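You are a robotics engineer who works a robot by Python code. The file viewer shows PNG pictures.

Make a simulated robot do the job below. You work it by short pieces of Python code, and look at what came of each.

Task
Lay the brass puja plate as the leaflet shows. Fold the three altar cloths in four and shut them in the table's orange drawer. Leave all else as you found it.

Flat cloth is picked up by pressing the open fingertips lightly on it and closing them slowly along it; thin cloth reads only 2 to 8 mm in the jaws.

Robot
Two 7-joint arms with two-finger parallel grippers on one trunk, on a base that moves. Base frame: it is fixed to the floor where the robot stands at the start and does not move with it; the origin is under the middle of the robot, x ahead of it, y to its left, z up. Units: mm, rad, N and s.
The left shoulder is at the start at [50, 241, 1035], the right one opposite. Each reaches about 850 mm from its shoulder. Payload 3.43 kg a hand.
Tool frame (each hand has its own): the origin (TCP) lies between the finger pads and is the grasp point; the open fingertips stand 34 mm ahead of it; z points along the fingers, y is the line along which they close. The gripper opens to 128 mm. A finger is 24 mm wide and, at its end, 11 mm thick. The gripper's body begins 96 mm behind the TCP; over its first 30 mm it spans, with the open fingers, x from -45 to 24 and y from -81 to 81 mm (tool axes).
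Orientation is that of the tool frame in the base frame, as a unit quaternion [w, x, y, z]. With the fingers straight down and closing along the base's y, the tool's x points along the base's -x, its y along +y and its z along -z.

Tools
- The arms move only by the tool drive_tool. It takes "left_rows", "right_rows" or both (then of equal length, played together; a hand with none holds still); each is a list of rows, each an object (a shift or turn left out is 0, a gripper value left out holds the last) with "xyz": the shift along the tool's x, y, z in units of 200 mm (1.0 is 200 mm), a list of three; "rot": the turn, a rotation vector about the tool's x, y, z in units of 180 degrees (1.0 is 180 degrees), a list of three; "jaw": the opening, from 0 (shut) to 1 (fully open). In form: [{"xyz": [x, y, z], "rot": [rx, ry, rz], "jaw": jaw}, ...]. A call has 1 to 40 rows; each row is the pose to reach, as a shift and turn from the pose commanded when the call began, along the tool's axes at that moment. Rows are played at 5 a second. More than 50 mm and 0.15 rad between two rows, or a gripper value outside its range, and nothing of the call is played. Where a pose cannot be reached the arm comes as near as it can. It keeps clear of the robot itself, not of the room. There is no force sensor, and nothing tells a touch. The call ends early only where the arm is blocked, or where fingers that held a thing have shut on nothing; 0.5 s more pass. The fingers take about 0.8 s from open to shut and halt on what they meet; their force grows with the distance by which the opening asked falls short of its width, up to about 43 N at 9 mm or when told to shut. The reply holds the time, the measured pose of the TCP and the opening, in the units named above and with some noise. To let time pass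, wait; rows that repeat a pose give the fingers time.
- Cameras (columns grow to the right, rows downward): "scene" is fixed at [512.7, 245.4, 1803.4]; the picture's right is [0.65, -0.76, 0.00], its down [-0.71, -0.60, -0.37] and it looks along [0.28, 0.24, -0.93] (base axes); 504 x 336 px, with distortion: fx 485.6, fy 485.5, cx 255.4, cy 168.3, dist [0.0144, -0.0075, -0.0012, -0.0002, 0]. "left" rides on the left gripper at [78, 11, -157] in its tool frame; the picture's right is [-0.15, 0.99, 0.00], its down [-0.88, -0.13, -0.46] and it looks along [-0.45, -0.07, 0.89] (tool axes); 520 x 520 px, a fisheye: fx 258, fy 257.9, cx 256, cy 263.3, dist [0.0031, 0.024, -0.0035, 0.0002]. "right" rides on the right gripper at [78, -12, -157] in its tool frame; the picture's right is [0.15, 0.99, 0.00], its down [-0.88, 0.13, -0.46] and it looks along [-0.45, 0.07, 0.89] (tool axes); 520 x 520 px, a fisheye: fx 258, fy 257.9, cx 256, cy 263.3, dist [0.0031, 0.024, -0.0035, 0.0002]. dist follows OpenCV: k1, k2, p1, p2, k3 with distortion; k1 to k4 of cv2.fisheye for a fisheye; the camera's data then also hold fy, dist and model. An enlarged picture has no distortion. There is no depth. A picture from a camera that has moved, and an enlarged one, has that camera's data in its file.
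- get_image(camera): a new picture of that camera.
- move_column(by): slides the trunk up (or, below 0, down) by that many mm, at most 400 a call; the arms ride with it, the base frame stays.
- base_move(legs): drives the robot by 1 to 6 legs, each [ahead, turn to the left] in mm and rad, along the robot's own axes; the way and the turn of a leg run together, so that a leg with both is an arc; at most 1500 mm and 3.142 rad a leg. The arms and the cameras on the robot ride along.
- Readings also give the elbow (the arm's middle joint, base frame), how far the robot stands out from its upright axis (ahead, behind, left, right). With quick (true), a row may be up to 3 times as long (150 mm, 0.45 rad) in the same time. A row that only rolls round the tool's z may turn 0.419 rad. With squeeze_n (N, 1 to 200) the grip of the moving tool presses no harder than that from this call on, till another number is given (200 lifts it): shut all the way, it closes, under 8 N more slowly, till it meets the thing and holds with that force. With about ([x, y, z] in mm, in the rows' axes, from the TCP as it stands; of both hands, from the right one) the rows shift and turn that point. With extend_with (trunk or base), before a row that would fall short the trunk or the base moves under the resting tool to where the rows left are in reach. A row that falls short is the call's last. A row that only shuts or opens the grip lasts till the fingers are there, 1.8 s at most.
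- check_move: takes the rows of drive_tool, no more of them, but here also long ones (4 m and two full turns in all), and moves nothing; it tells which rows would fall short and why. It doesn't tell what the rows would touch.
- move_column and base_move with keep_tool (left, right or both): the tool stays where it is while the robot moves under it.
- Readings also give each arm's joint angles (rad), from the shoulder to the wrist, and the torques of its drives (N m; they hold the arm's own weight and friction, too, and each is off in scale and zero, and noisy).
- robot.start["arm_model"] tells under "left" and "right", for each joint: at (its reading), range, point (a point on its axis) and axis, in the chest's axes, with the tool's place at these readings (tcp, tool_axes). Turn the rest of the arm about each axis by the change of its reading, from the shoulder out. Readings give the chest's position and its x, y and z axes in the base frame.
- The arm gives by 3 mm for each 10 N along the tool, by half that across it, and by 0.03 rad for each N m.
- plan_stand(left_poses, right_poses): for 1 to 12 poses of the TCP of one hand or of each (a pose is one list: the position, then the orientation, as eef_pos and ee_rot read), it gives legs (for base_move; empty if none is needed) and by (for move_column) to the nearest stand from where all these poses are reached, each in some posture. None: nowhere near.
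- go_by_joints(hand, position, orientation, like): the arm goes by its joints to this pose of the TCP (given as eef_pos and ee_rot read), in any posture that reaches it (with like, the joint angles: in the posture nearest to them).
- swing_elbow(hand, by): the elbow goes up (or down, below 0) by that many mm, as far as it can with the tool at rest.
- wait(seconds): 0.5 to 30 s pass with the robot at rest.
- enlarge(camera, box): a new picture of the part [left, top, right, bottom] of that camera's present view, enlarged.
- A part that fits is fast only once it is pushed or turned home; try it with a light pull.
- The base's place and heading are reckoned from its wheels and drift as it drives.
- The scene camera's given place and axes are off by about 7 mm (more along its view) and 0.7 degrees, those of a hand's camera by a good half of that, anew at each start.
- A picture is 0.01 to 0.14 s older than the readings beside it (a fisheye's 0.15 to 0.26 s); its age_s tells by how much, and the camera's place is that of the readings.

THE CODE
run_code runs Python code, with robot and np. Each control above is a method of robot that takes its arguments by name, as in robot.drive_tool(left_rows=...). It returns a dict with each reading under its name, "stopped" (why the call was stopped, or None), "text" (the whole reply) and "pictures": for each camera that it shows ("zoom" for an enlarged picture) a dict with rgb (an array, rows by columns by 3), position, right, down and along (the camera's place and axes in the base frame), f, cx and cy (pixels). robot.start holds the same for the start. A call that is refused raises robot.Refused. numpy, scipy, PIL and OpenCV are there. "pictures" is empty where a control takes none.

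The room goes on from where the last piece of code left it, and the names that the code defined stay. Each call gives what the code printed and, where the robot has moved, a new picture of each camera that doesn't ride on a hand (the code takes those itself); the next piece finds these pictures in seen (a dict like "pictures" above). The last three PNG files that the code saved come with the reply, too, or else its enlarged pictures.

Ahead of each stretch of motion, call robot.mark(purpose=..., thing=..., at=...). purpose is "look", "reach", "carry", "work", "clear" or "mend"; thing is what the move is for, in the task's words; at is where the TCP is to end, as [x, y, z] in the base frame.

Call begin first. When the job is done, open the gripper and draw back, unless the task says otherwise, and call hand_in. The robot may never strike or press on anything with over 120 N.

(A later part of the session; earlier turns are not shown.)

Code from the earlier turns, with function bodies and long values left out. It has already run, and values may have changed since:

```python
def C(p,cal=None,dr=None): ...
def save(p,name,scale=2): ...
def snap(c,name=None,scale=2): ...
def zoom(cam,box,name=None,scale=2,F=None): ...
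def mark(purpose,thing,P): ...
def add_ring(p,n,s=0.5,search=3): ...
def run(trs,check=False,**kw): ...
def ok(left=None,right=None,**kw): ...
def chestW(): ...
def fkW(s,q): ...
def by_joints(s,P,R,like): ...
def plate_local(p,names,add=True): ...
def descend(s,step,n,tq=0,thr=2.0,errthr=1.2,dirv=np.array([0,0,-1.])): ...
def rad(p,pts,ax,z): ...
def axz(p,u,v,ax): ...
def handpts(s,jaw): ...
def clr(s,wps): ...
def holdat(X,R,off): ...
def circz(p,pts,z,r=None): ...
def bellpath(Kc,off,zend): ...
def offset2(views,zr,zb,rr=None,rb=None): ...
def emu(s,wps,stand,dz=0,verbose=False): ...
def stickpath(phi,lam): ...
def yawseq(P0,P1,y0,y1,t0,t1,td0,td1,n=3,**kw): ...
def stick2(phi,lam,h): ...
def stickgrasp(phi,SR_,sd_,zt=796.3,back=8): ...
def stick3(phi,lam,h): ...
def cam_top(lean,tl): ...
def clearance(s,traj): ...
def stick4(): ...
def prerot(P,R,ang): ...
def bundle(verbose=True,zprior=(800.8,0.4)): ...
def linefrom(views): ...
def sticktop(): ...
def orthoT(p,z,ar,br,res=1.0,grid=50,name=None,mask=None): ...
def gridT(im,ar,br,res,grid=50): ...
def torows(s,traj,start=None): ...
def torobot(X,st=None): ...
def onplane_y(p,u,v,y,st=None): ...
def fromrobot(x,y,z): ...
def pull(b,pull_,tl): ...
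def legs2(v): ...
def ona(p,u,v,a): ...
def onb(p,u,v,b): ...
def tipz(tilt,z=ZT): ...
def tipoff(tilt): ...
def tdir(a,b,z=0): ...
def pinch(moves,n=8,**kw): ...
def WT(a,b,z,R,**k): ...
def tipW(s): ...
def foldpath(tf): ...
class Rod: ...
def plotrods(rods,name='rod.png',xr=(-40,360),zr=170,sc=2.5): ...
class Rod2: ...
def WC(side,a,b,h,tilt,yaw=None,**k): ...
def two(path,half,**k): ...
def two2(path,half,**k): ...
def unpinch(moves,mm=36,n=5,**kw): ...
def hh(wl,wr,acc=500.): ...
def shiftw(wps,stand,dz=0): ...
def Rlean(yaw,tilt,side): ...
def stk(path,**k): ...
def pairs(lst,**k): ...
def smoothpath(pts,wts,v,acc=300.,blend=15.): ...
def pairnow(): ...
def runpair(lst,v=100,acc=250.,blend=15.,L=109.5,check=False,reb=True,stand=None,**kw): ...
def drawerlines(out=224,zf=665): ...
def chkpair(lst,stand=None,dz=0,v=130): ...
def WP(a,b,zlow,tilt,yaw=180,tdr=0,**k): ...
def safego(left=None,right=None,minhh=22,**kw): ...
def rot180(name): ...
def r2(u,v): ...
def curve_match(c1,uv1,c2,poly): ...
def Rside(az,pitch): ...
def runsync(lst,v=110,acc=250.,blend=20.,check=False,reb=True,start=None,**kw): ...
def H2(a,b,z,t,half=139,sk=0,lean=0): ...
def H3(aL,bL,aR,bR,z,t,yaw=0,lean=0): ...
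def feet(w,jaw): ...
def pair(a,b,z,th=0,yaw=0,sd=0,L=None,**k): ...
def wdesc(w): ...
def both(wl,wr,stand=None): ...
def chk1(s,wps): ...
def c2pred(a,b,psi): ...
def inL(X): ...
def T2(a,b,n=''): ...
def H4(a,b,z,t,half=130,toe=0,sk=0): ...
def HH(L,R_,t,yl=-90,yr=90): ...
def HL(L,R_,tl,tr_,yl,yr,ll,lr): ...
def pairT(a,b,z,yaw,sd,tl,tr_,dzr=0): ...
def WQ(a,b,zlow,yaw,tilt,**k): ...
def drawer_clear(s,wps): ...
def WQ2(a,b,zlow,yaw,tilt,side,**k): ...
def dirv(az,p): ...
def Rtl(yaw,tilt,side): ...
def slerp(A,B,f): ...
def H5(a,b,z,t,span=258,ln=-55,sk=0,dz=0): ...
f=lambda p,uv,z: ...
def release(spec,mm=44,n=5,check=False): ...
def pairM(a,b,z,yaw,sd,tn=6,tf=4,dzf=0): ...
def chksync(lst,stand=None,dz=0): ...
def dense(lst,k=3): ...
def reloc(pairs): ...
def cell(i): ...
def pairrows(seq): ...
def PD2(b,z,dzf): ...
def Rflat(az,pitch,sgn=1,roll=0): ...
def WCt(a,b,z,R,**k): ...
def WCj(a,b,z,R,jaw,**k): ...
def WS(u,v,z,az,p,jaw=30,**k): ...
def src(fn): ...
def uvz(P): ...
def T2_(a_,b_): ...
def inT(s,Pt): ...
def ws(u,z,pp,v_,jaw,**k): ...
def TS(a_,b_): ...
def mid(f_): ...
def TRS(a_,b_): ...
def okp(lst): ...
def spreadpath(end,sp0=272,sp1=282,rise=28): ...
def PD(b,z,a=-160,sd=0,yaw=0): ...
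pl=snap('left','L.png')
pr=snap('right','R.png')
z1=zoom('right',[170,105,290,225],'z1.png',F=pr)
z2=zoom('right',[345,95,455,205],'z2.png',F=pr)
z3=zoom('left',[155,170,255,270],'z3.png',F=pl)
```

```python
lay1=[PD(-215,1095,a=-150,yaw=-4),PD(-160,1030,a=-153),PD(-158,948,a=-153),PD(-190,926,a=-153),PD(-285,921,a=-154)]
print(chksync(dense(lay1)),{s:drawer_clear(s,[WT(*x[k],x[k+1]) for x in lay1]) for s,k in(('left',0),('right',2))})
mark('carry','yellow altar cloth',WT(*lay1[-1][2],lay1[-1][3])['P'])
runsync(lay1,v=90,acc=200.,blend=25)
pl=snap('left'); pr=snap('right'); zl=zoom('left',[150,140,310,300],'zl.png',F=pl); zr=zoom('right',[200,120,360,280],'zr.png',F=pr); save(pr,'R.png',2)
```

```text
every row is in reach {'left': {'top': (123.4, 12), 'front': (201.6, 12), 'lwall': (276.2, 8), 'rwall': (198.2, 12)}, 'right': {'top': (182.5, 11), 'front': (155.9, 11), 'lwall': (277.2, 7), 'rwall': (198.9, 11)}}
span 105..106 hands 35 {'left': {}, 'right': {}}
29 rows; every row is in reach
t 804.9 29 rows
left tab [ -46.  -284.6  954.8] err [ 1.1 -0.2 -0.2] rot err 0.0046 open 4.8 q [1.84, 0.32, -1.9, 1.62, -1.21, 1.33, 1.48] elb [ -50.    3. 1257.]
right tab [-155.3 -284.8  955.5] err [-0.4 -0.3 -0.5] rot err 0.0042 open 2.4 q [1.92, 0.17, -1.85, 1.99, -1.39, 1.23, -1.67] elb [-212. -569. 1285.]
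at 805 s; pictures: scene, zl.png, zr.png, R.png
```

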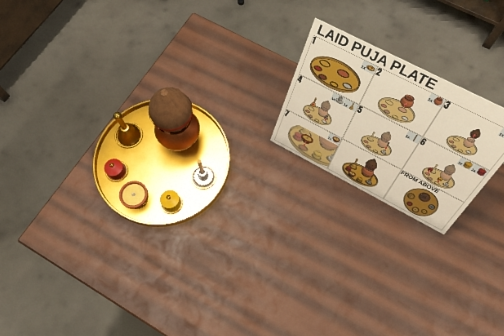

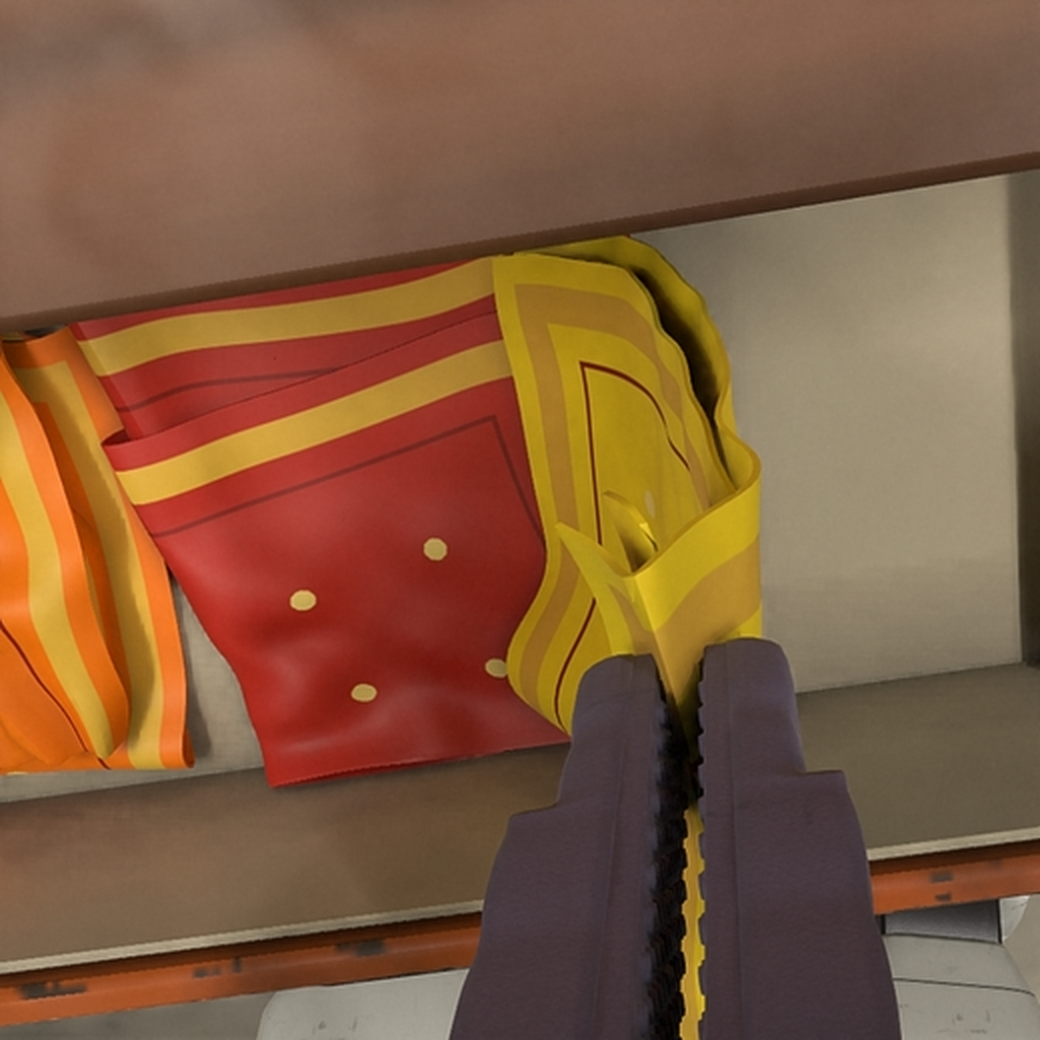

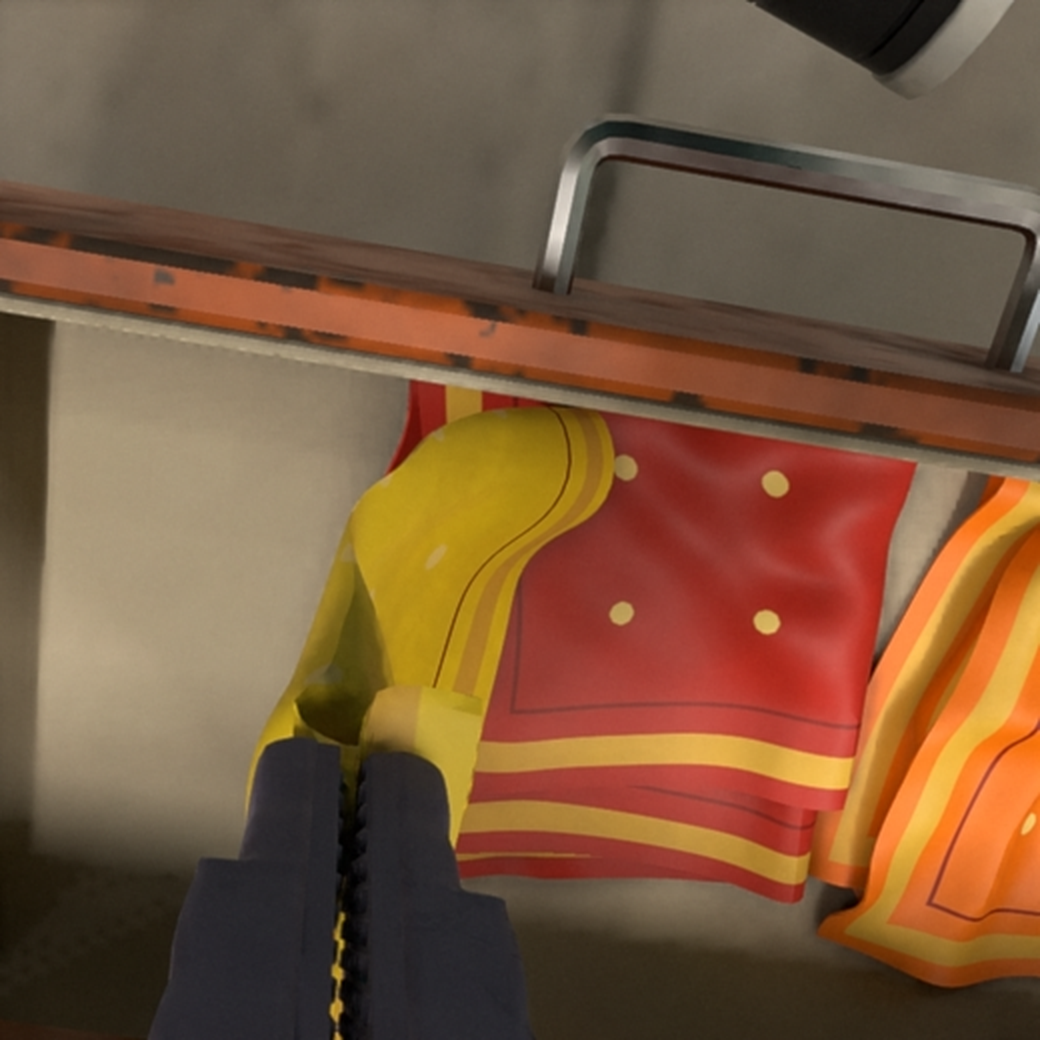

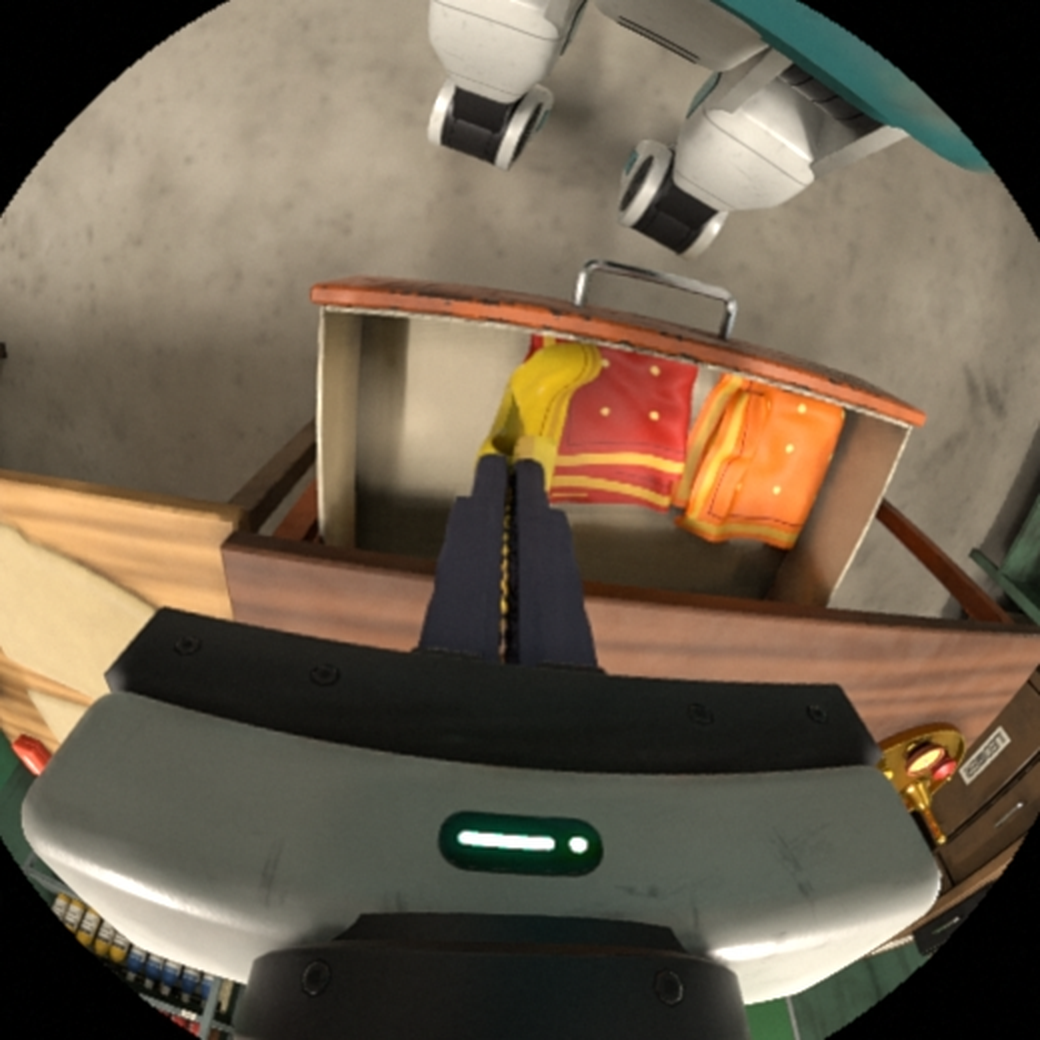

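```python
for z in (672,685,700): print(z,f(zl,(492,258),z),f(zl,(583,363),z),f(zl,(545,560),z),f(zl,(508,660),z),'|',f(zr,(612,455),z),f(zr,(520,570),z),f(zr,(550,407),z),f(zr,(483,712),z))
print(T2_((508,660),(612,455)),T2_((545,560),(520,572)))
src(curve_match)
zl=zoom('left',[215,165,285,235],'zl.png',F=pl); zr=zoom('right',[240,165,310,235],'zr.png',F=pr)
```

```text
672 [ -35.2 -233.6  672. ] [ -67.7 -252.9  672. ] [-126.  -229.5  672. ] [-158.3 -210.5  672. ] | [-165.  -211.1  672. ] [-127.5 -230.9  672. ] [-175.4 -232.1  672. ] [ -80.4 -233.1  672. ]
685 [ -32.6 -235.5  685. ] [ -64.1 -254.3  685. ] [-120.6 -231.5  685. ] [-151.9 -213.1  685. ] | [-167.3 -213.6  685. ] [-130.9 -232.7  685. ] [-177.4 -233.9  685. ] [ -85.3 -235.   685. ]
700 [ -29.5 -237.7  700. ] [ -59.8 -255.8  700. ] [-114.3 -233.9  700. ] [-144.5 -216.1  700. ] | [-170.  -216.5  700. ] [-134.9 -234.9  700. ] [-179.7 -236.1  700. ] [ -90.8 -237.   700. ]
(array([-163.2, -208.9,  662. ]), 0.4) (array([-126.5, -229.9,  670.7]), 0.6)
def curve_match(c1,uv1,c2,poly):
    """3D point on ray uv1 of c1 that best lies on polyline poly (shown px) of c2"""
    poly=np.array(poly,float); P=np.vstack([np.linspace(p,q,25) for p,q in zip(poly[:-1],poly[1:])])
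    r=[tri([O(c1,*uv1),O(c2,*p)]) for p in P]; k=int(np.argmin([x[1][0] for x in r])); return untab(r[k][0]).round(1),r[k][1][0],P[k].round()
at 805 s; pictures: zl.png, zr.png
```

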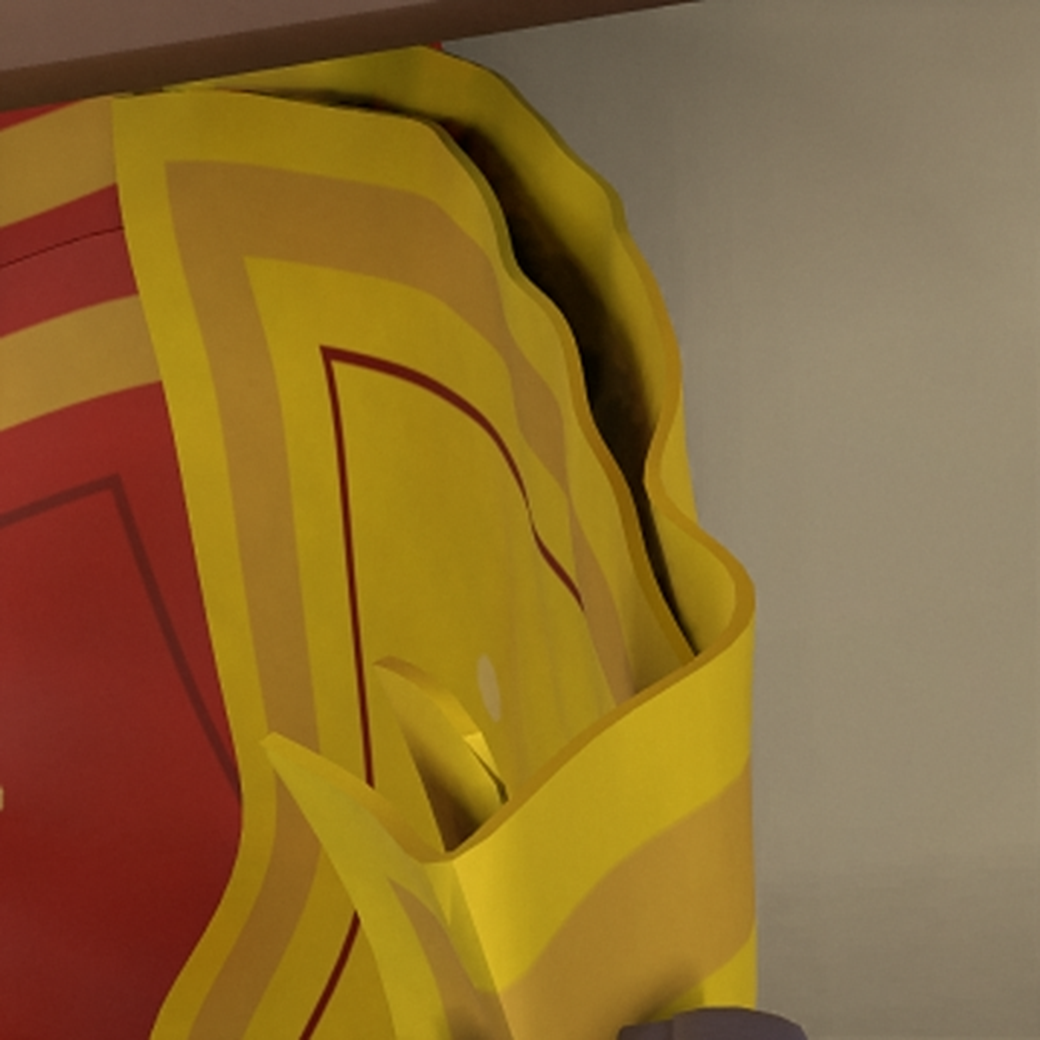

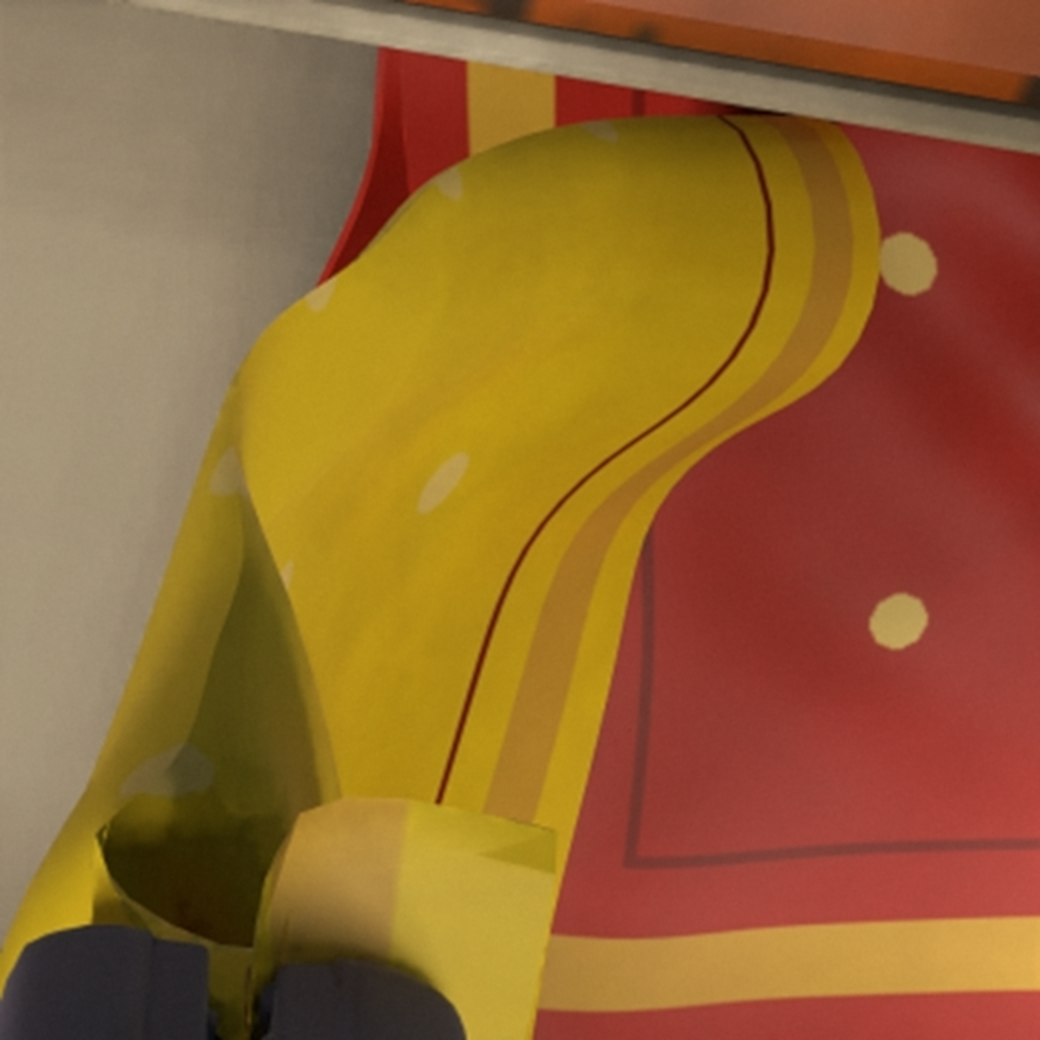

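```python
lay1=[PD(-312,912,a=-156),PD(-336,886,a=-157)]
print(chksync(dense(lay1)))
mark('carry','yellow altar cloth',WT(*lay1[-1][2],lay1[-1][3])['P'])
runsync(lay1,v=70,acc=200.,blend=12)
pl=snap('left'); pr=snap('right'); zl=zoom('left',[170,160,300,290],'zl.png',F=pl); zr=zoom('right',[210,140,340,270],'zr.png',F=pr)
```

```text
every row is in reach
span 104..106 hands 35 {'left': {}, 'right': {}}
7 rows; every row is in reach
t 806.9 7 rows
left tab [ -47.9 -336.5  919.1] err [-0.2  0.5  0.5] rot err 0.0065 open 4.8 q [1.75, 0.14, -1.91, 1.44, -1.24, 1.3, 1.48] elb [ -51.  -53. 1233.]
right tab [-158.8 -335.5  919.7] err [ 0.1 -0.5  0.3] rot err 0.0075 open 2.4 q [1.87, 0.32, -1.95, 2.08, -1.5, 1.18, -1.72] elb [-226. -612. 1264.]
at 807 s; pictures: scene, zl.png, zr.png
```

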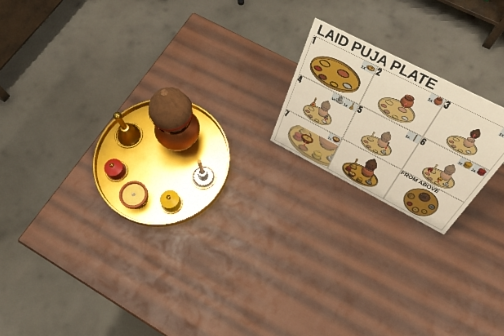

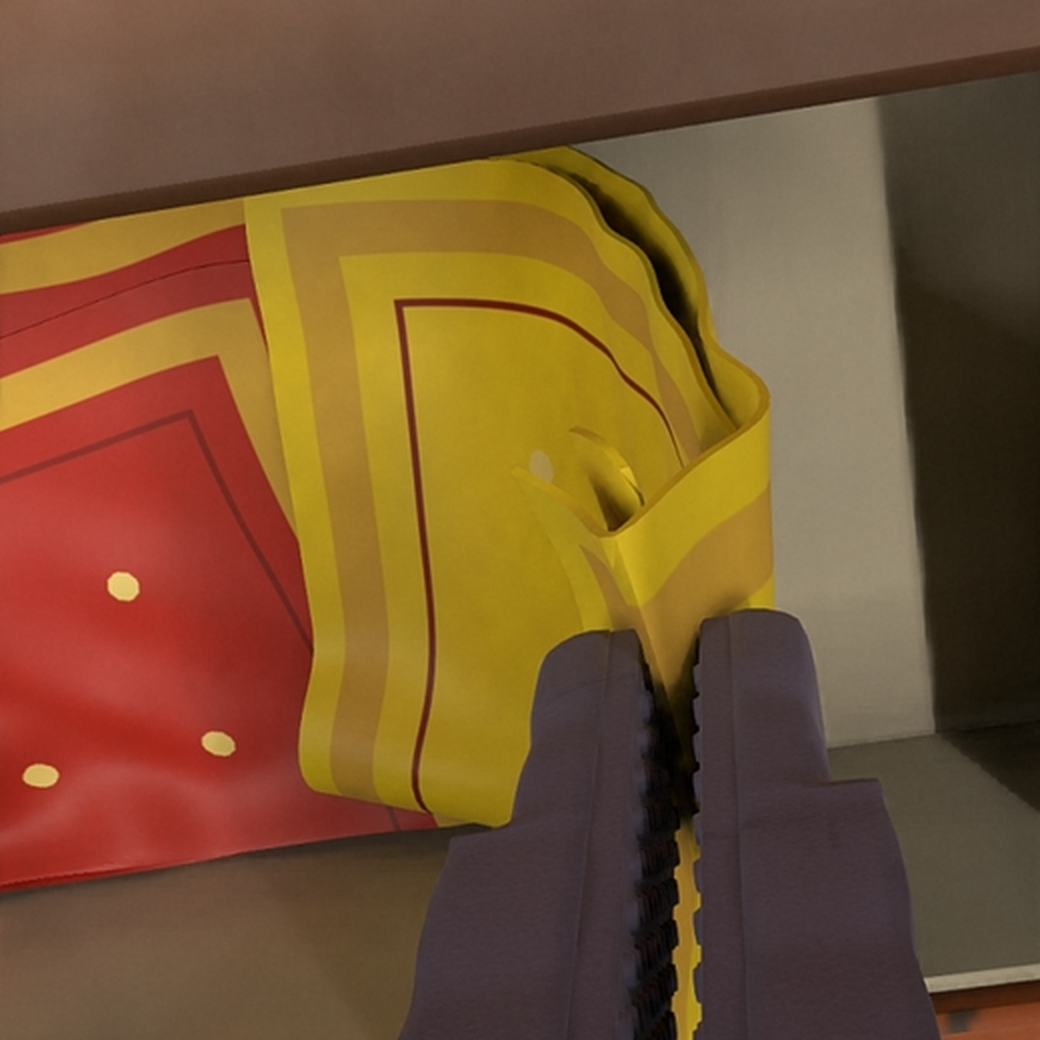

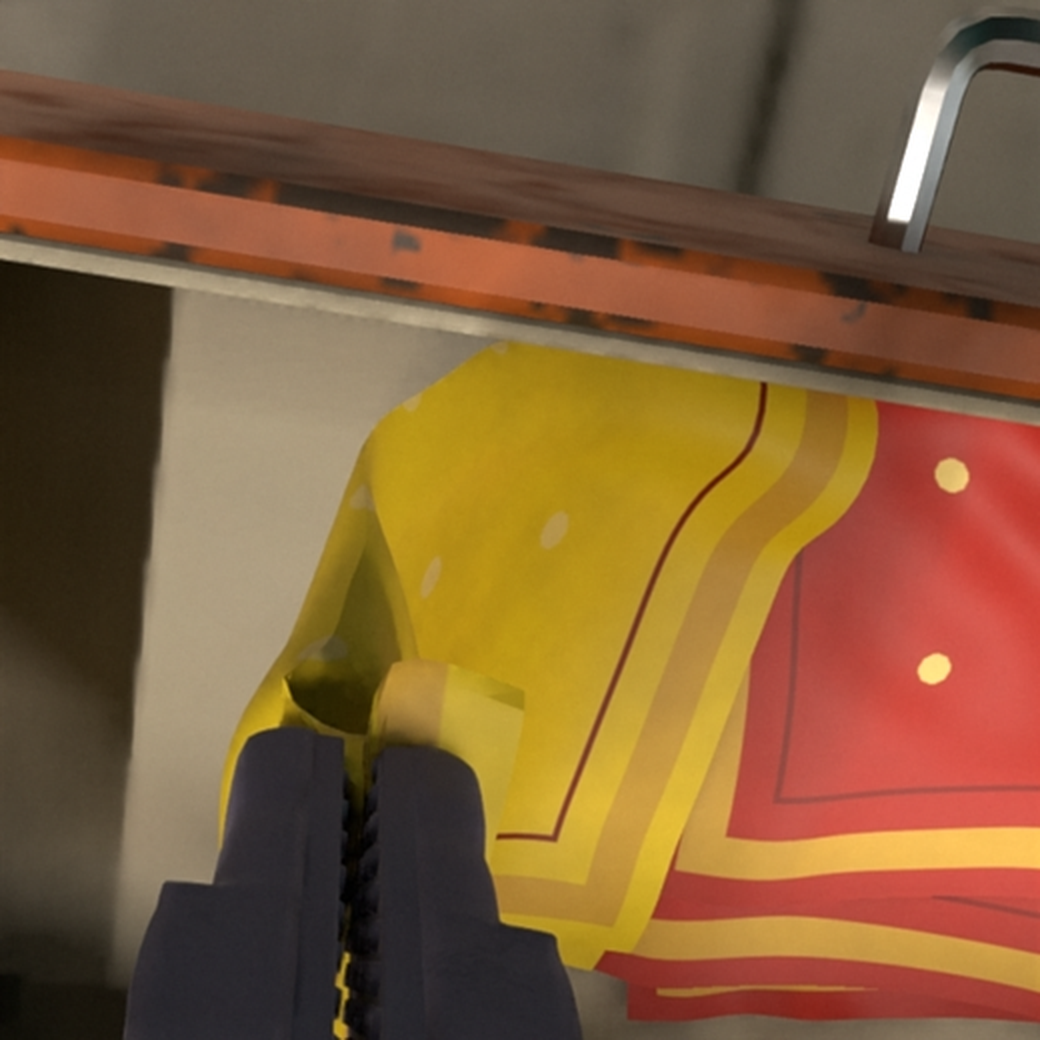

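```python
for nm,a_,b_ in [('corner',(245,197),(632,951)),('stripe out',(281,208),(614,925)),('stripe in',(339,255),(589,884)),('line',(398,302),(556,838)),('dot',(541,466),(554,531))]: print(nm,T2_(a_,b_))
poly=[(632,951),(680,850),(745,680),(790,560),(850,508),(875,450),(878,400)]
for uv in [(275,380),(300,550),(313,650),(303,720),(302,770),(316,791)]: print(uv,curve_match(C(zl),uv,C(zr),poly))
print('tube end',f(zl,(316,791),680),f(zl,(316,791),695),f(zl,(425,812),690),f(zl,(500,826),695))
print('outer corner',f(zr,(597,970),668),f(zr,(606,952),668))
```

```text
corner (array([ -37.7, -249.4,  672.2]), 0.1)
stripe out (array([ -42. , -254.7,  667.8]), 0.2)
stripe in (array([ -52.9, -263.9,  669.1]), 0.6)
line (array([ -64.2, -274.2,  669.9]), 0.2)
dot (array([-124.4, -286.4,  620.4]), 3.9)
(275, 380) (array([ -69.7, -250.1,  691.6]), 0.0, array([670., 871.]))
(300, 550) (array([-110.8, -242.6,  682.4]), 0.0, array([740., 694.]))
(313, 650) (array([-140.1, -236.2,  672.2]), 0.1, array([792., 558.]))
(303, 720) (array([-152.1, -232.4,  683.2]), 0.1, array([835., 521.]))
(302, 770) (array([-165.6, -228.3,  682.5]), 0.0, array([871., 460.]))
(316, 791) (array([-174.7, -228.4,  677.4]), 0.0, array([877., 410.]))
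tube end [-173.2 -229.3  680. ] [-164.6 -233.9  695. ] [-177.1 -256.1  690. ] [-180.7 -273.6  695. ]
outer corner [ -28.9 -256.1  668. ] [ -34.3 -254.9  668. ]
at 807 s; pictures: none, as the robot has not moved
```

```python
lay1=[PD(-368,887,a=-153,yaw=12)]
print(chksync(dense([PD(-336,886,a=-157)]+lay1)))
mark('work','yellow altar cloth',WT(*lay1[-1][2],lay1[-1][3])['P'])
runsync(lay1,v=60,acc=200.,blend=12)
pl=snap('left'); pr=snap('right'); zl=zoom('left',[150,160,290,300],'zl.png',F=pl); zr=zoom('right',[220,140,360,280],'zr.png',F=pr)
```

```text
every row is in reach
span 105..106 hands 35 {'left': {}, 'right': {}}
7 rows; every row is in reach
t 808.8 7 rows
left tab [ -46.5 -345.2  921.4] err [ 0.2 -0.1 -0.8] rot err 0.0057 open 4.6 q [1.76, 0.13, -1.92, 1.42, -1.22, 1.27, 1.68] elb [ -51.  -55. 1235.]
right tab [-155.3 -369.2  920.4] err [0.4 0.9 0.6] rot err 0.0055 open 2.4 q [1.87, 0.44, -1.97, 2.11, -1.52, 1.18, -2.0] elb [-247. -643. 1261.]
at 809 s; pictures: scene, zl.png, zr.png
```

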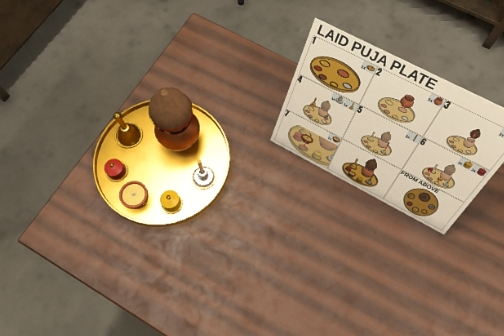

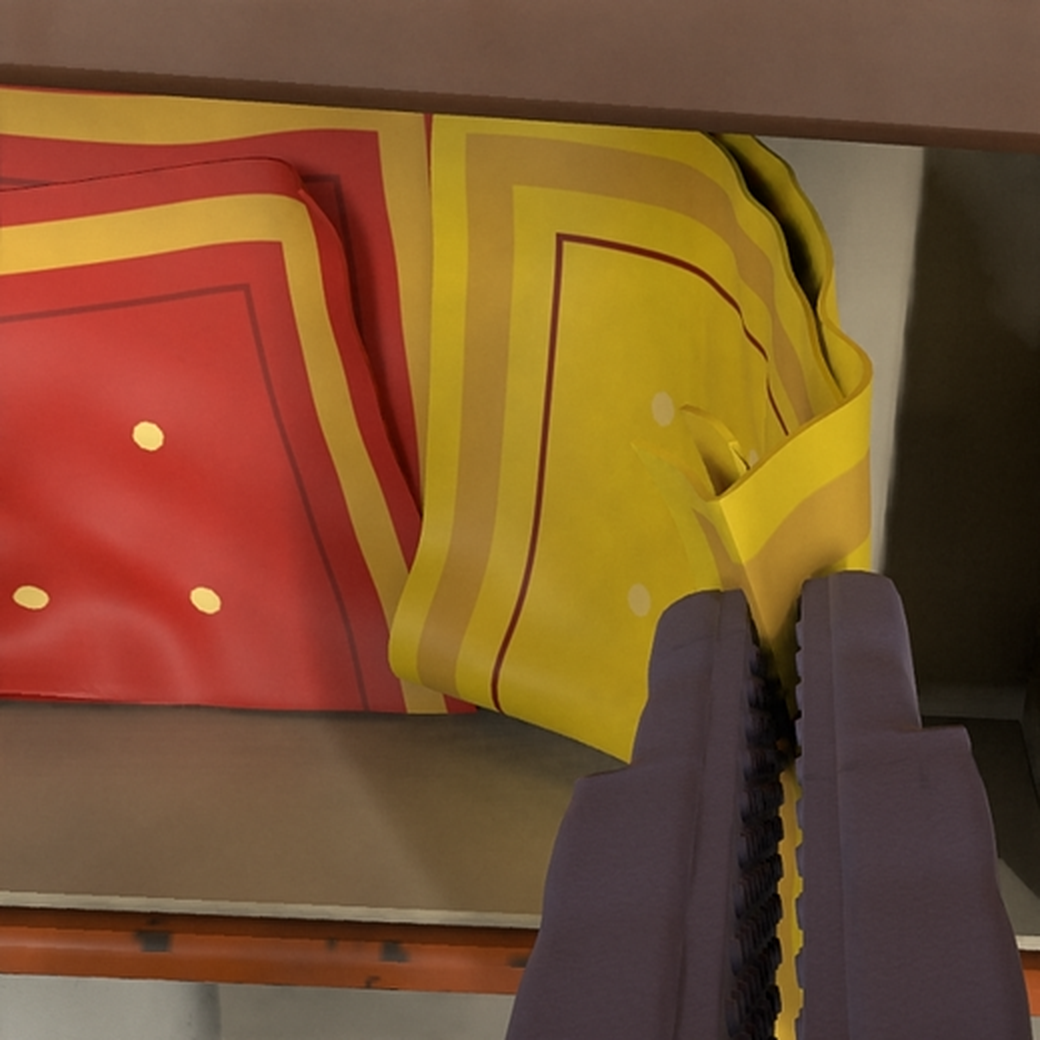

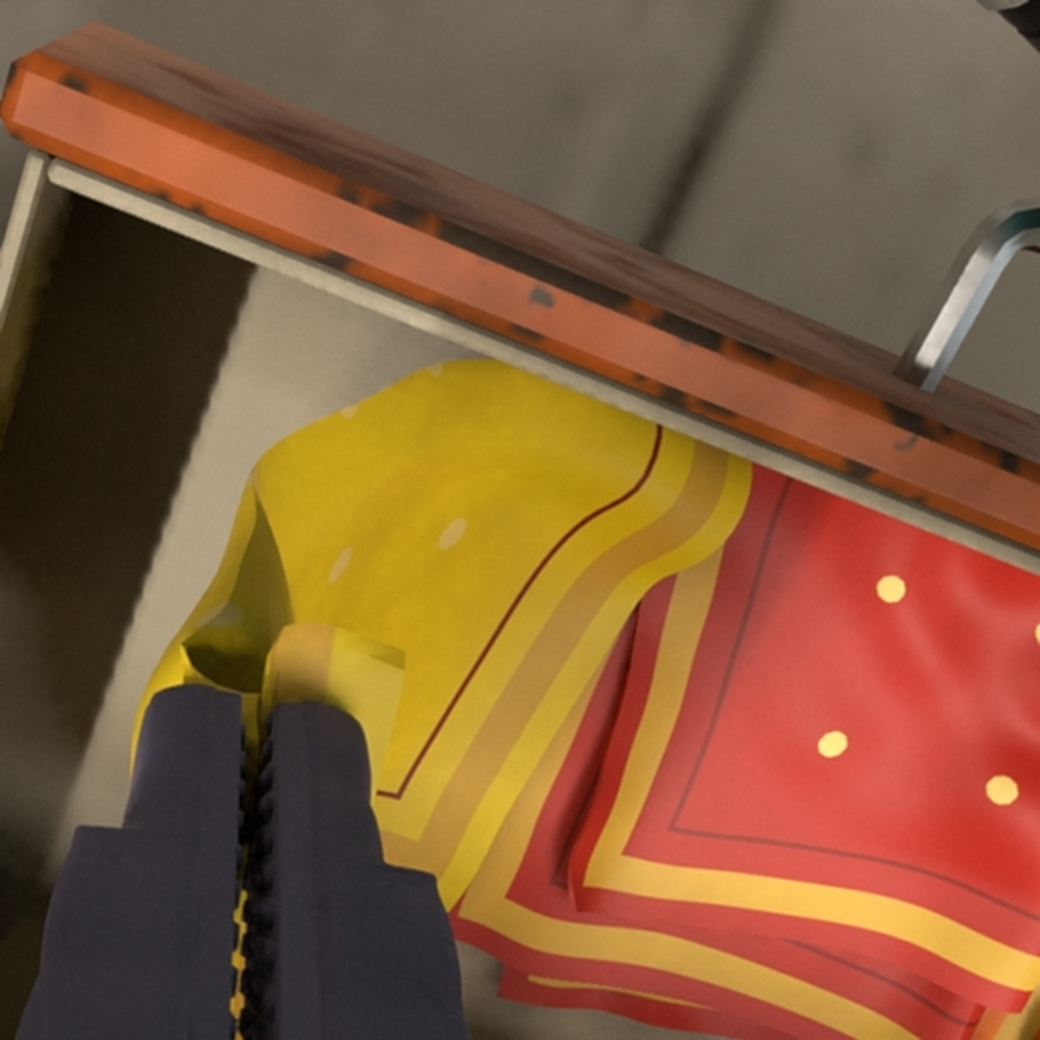

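```python
for nm,a_,b_ in [('stripe in',(513,185),(421,840)),('line',(560,237),(399,797)),('dot2',(639,599),(452,533))]: print(nm,T2_(a_,b_))
poly=[(452,908),(500,830),(570,705),(638,598),(680,568),(730,535),(748,500),(752,462)]
for uv in [(432,120),(430,300),(425,480),(410,570),(392,630),(389,665),(402,679)]: print(uv,curve_match(C(zl),uv,C(zr),poly))
print('corner',f(zl,(433,116),668),'tube end',f(zl,(402,679),680),f(zl,(497,709),685),f(zl,(630,765),690))
print('far edge',[f(zl,uv,z).tolist() for uv,z in [((600,122),666),((690,130),668),((735,175),690)]])
print('red ear',T2_((300,190),(578,910)),'red line',T2_((247,287),(673,828)),'L3',T2_((377,131),(507,897)))
```

```text
stripe in (array([ -54. , -285.8,  667.2]), 0.1)
line (array([ -64.5, -296.6,  668.8]), 0.1)
dot2 (array([-142.4, -317.6,  695.6]), 0.4)
(432, 120) (array([ -41.6, -267.9,  664.2]), 0.0, array([462., 892.]))
(430, 300) (array([ -82.2, -265.5,  665.3]), 0.0, array([532., 773.]))
(425, 480) (array([-127.8, -262. ,  665.7]), 0.0, array([621., 625.]))
(410, 570) (array([-147.8, -258.9,  675.9]), 0.1, array([676., 570.]))
(392, 630) (array([-160.5, -255.1,  684.4]), 0.0, array([724., 539.]))
(389, 665) (array([-170.2, -254.2,  685. ]), 0.3, array([746., 503.]))
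(402, 679) (array([-165.1, -260.1,  700.4]), 0.0, array([730., 535.]))
corner [ -39.9 -268.8  668. ] tube end [-177.2 -255.8  680. ] [-181.9 -280.6  685. ] [-194.1 -315.3  690. ]
far edge [[-39.4, -305.4, 666.0], [-39.4, -325.5, 668.0], [-43.0, -335.9, 690.0]]
red ear (array([ -54.7, -240.9,  679. ]), 0.0) red line (array([ -81.1, -223.5,  666.7]), 0.1) L3 (array([ -44.7, -255.6,  664.5]), 0.0)
at 809 s; pictures: none, as the robot has not moved
```

```python
lay2=[PD(-394,848,a=-155,yaw=5),PD(-404,812,a=-157,yaw=0),PD(-399,778,a=-158,yaw=-3)]
print(chksync(dense([PD(-368,887,a=-153,yaw=12)]+lay2)),{s:drawer_clear(s,[WT(*x[k],x[k+1]) for x in lay2]) for s,k in(('left',0),('right',2))})
mark('work','yellow altar cloth',WT(*lay2[-1][2],lay2[-1][3])['P'])
runsync(lay2,v=70,acc=200.,blend=15)
pl=snap('left'); pr=snap('right'); zl=zoom('left',[90,140,330,380],'zl.png',F=pl); zr=zoom('right',[190,130,430,370],'zr.png',F=pr)
```

```text
every row is in reach {'left': {'top': (31.5, 4), 'front': (123.6, 4), 'lwall': (404.0, 0), 'rwall': (15.5, 4)}, 'right': {'top': (139.3, 3), 'front': (20.8, 4), 'lwall': (397.1, 4), 'rwall': (17.3, 4)}}
span 105..106 hands 36 {'left': {}, 'right': {}}
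13 rows; every row is in reach
t 812.1 13 rows
left tab [ -49.  -404.2  811. ] err [-0.  -0.6  0.6] rot err 0.0082 open 4.6 q [1.5, -0.15, -1.98, 1.01, -1.31, 1.22, 1.33] elb [ -78. -137. 1153.]
right tab [-159.9 -398.9  812.9] err [ 0.1 -0.  -0.9] rot err 0.0064 open 2.4 q [1.68, 0.44, -2.16, 2.04, -1.8, 1.04, -1.71] elb [-238. -646. 1203.]
at 812 s; pictures: scene, zl.png, zr.png
```

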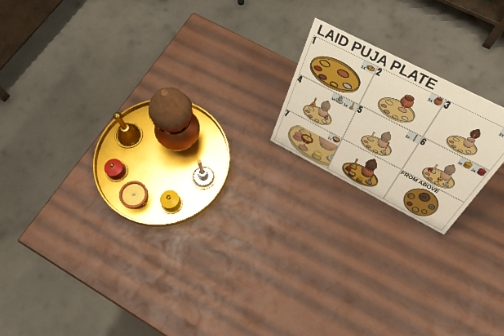

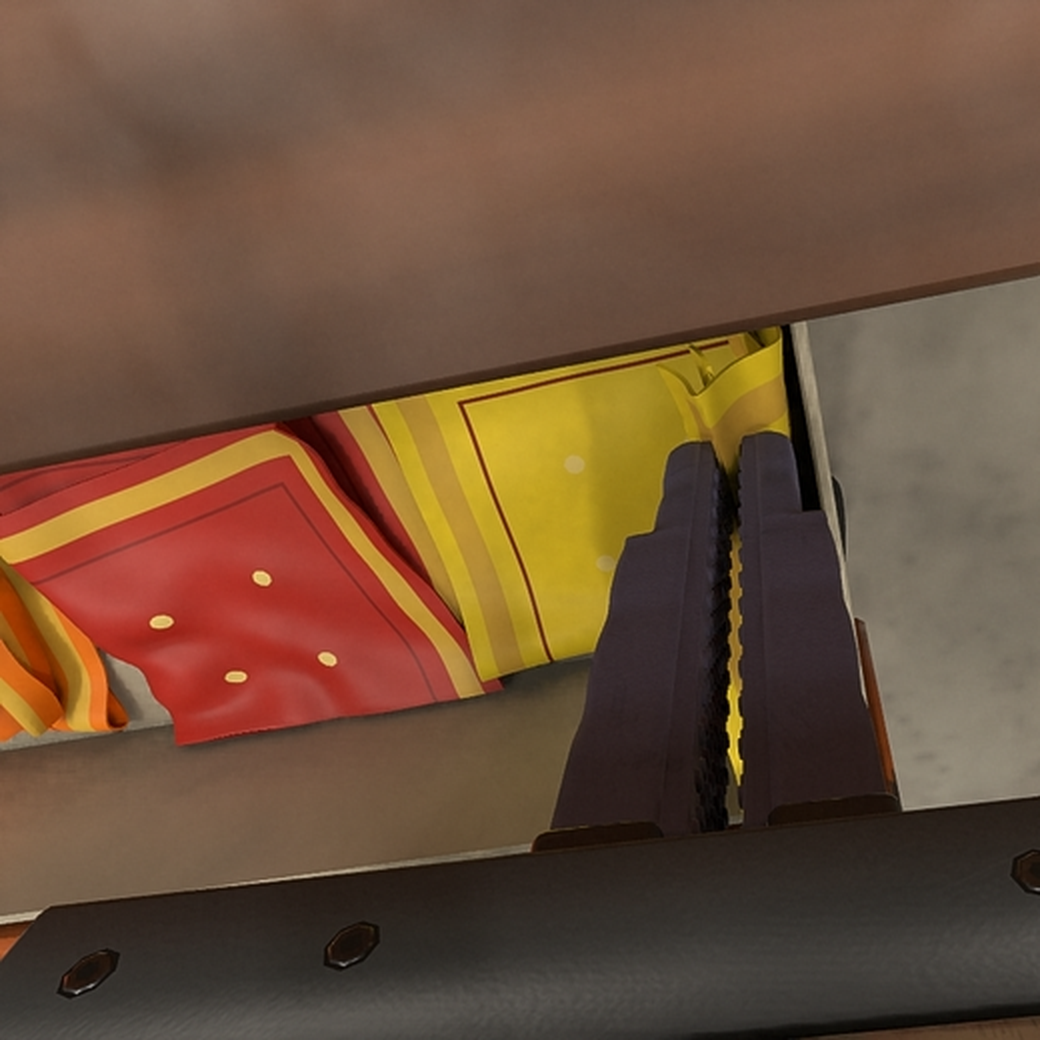

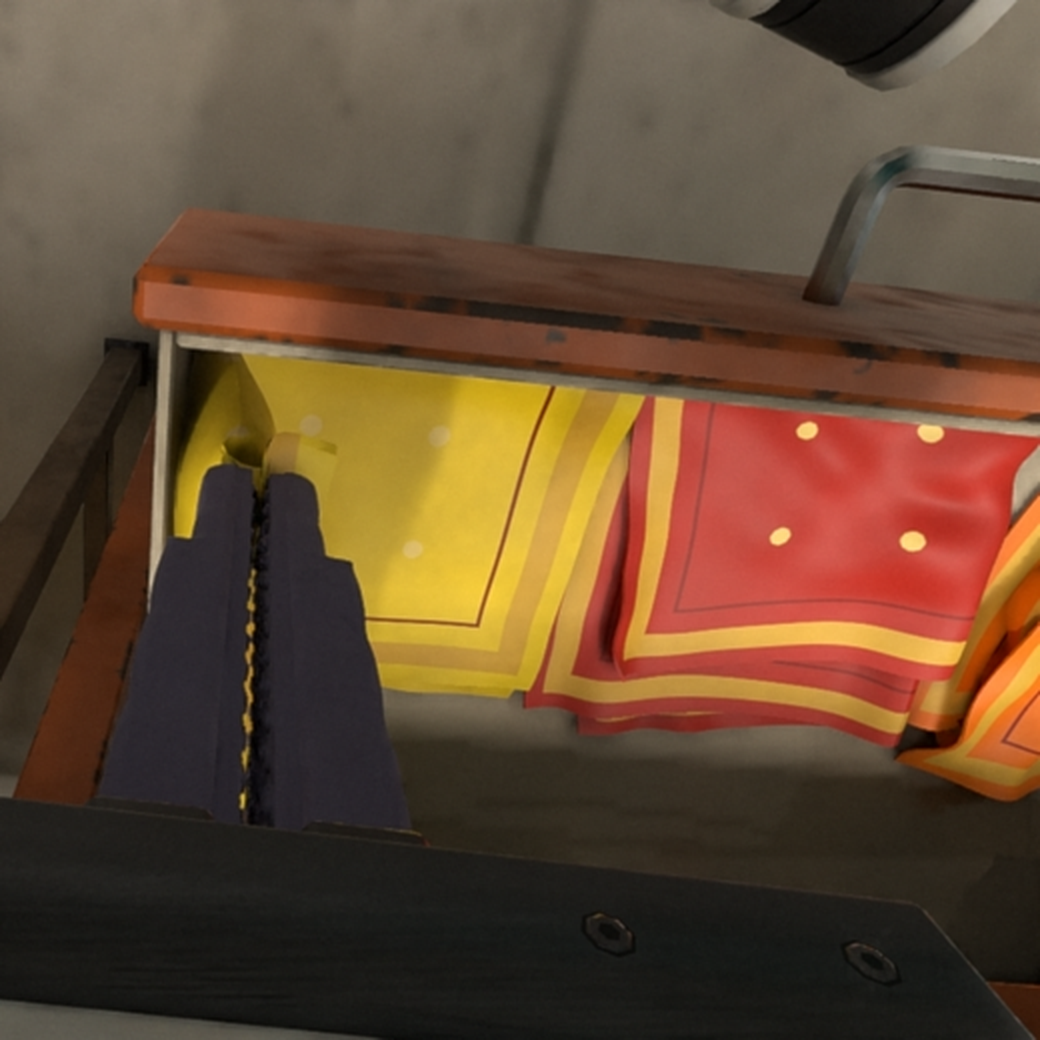

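```python
for nm,a_,b_ in [('line',(461,403),(480,625)),('dot1',(574,464),(413,549)),('dot2',(605,563),(439,436))]: print(nm,T2_(a_,b_))
print('corner L2',f(zr,(527,690),667),'L1',f(zr,(511,698),665),'far edge',f(zr,(385,690),664))
print('tube end',f(zl,(484,681),675),f(zl,(550,661),672),f(zl,(595,655),670),'line',f(zl,(728,341),665))
print('edge',[f(zl,uv,668).tolist() for uv in [(375,410),(420,520),(462,620)]])
print(tipW('left'),tipW('right'))
z_=zoom('left',[215,190,295,270],'zl.png',F=pl); z2_=zoom('right',[215,195,295,275],'zr.png',F=pr)
```

```text
line (array([ -64.2, -299.6,  663.6]), 0.6)
dot1 (array([ -96.1, -333. ,  664. ]), 0.1)
dot2 (array([-142.6, -331.7,  663.3]), 0.3)
corner L2 [ -35.9 -273.   667. ] L1 [ -29.6 -277.9  665. ] far edge [ -27.2 -332.3  664. ]
tube end [-183.6 -267.6  675. ] [-181.1 -297.2  672. ] [-183.4 -316.1  670. ] line [ -60.  -399.5  665. ]
edge [[-58.9, -271.2, 668.0], [-105.7, -268.8, 668.0], [-155.3, -266.7, 668.0]]
[ -52.47607583 -403.80465353  777.18389977] [-158.29715633 -399.04682747  778.93918348]
at 812 s; pictures: zl.png, zr.png
```

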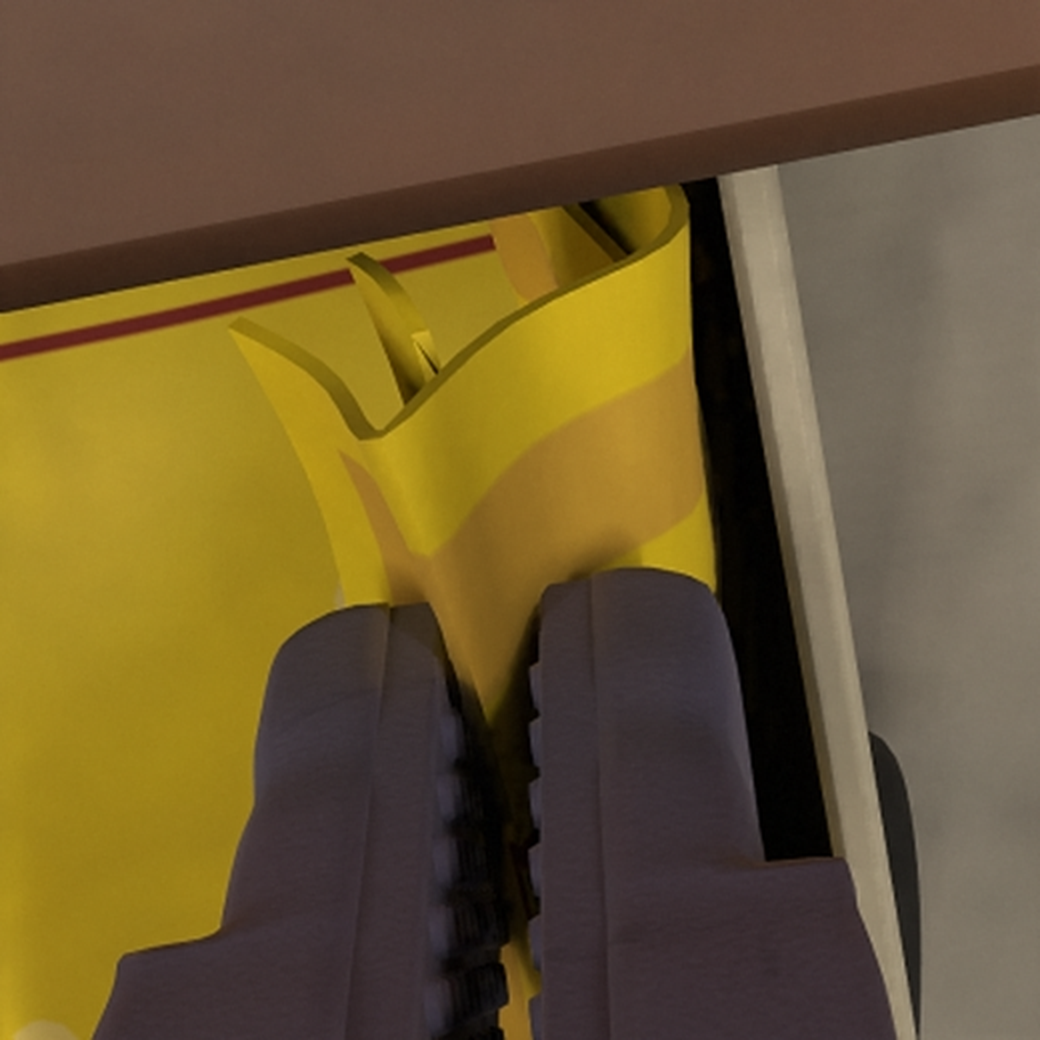

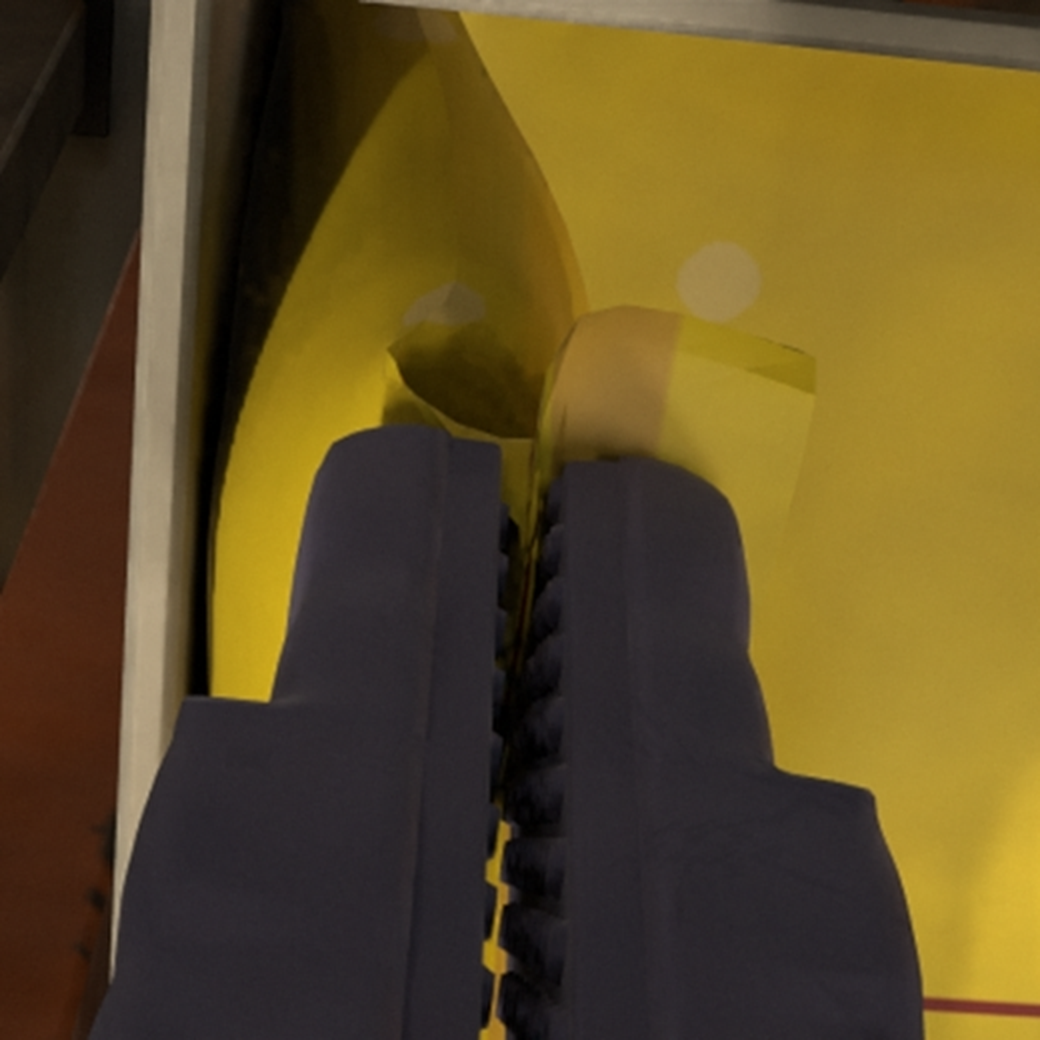

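```python
lay3=[PD(-384,761,a=-159,yaw=-3),PD(-354,727,a=-160,yaw=-2.5),PD(-329,698,a=-160.5,yaw=-2),PD(-316,680,a=-161,yaw=-2)]
print(chksync(dense([PD(-399,778,a=-158,yaw=-3)]+lay3)),{s:drawer_clear(s,[WT(*x[k],x[k+1]) for x in lay3]) for s,k in(('left',0),('right',2))})
mark('work','yellow altar cloth',WT(*lay3[-1][2],lay3[-1][3])['P'])
runsync(lay3,v=65,acc=200.,blend=12)
pl=snap('left'); pr=snap('right'); zl=zoom('left',[160,160,420,420],'zl.png',F=pl); zr=zoom('right',[100,140,360,400],'zr.png',F=pr)
```

```text
every row is in reach {'left': {'top': (11.4, 4), 'front': (109.4, 4), 'lwall': (295.4, 4), 'rwall': (10.5, 0)}, 'right': {'top': (114.7, 4), 'front': (11.6, 4), 'lwall': (290.9, 4), 'rwall': (16.0, 0)}}
span 105..106 hands 36 {'left': {'table': 42.2}, 'right': {}}
13 rows; every row is in reach
t 815.1 13 rows
left tab [ -51.4 -319.7  713.7] err [-0.6 -0.2 -0.1] rot err 0.0107 open 4.6 q [1.37, 0.06, -2.1, 1.2, -1.45, 1.0, 1.36] elb [ -60.  -74. 1112.]
right tab [-161.7 -316.2  713.1] err [-1.1  0.   0.9] rot err 0.0068 open 2.4 q [1.4, 0.13, -2.19, 1.76, -1.98, 0.99, -1.55] elb [-199. -564. 1119.]
at 815 s; pictures: scene, zl.png, zr.png
```

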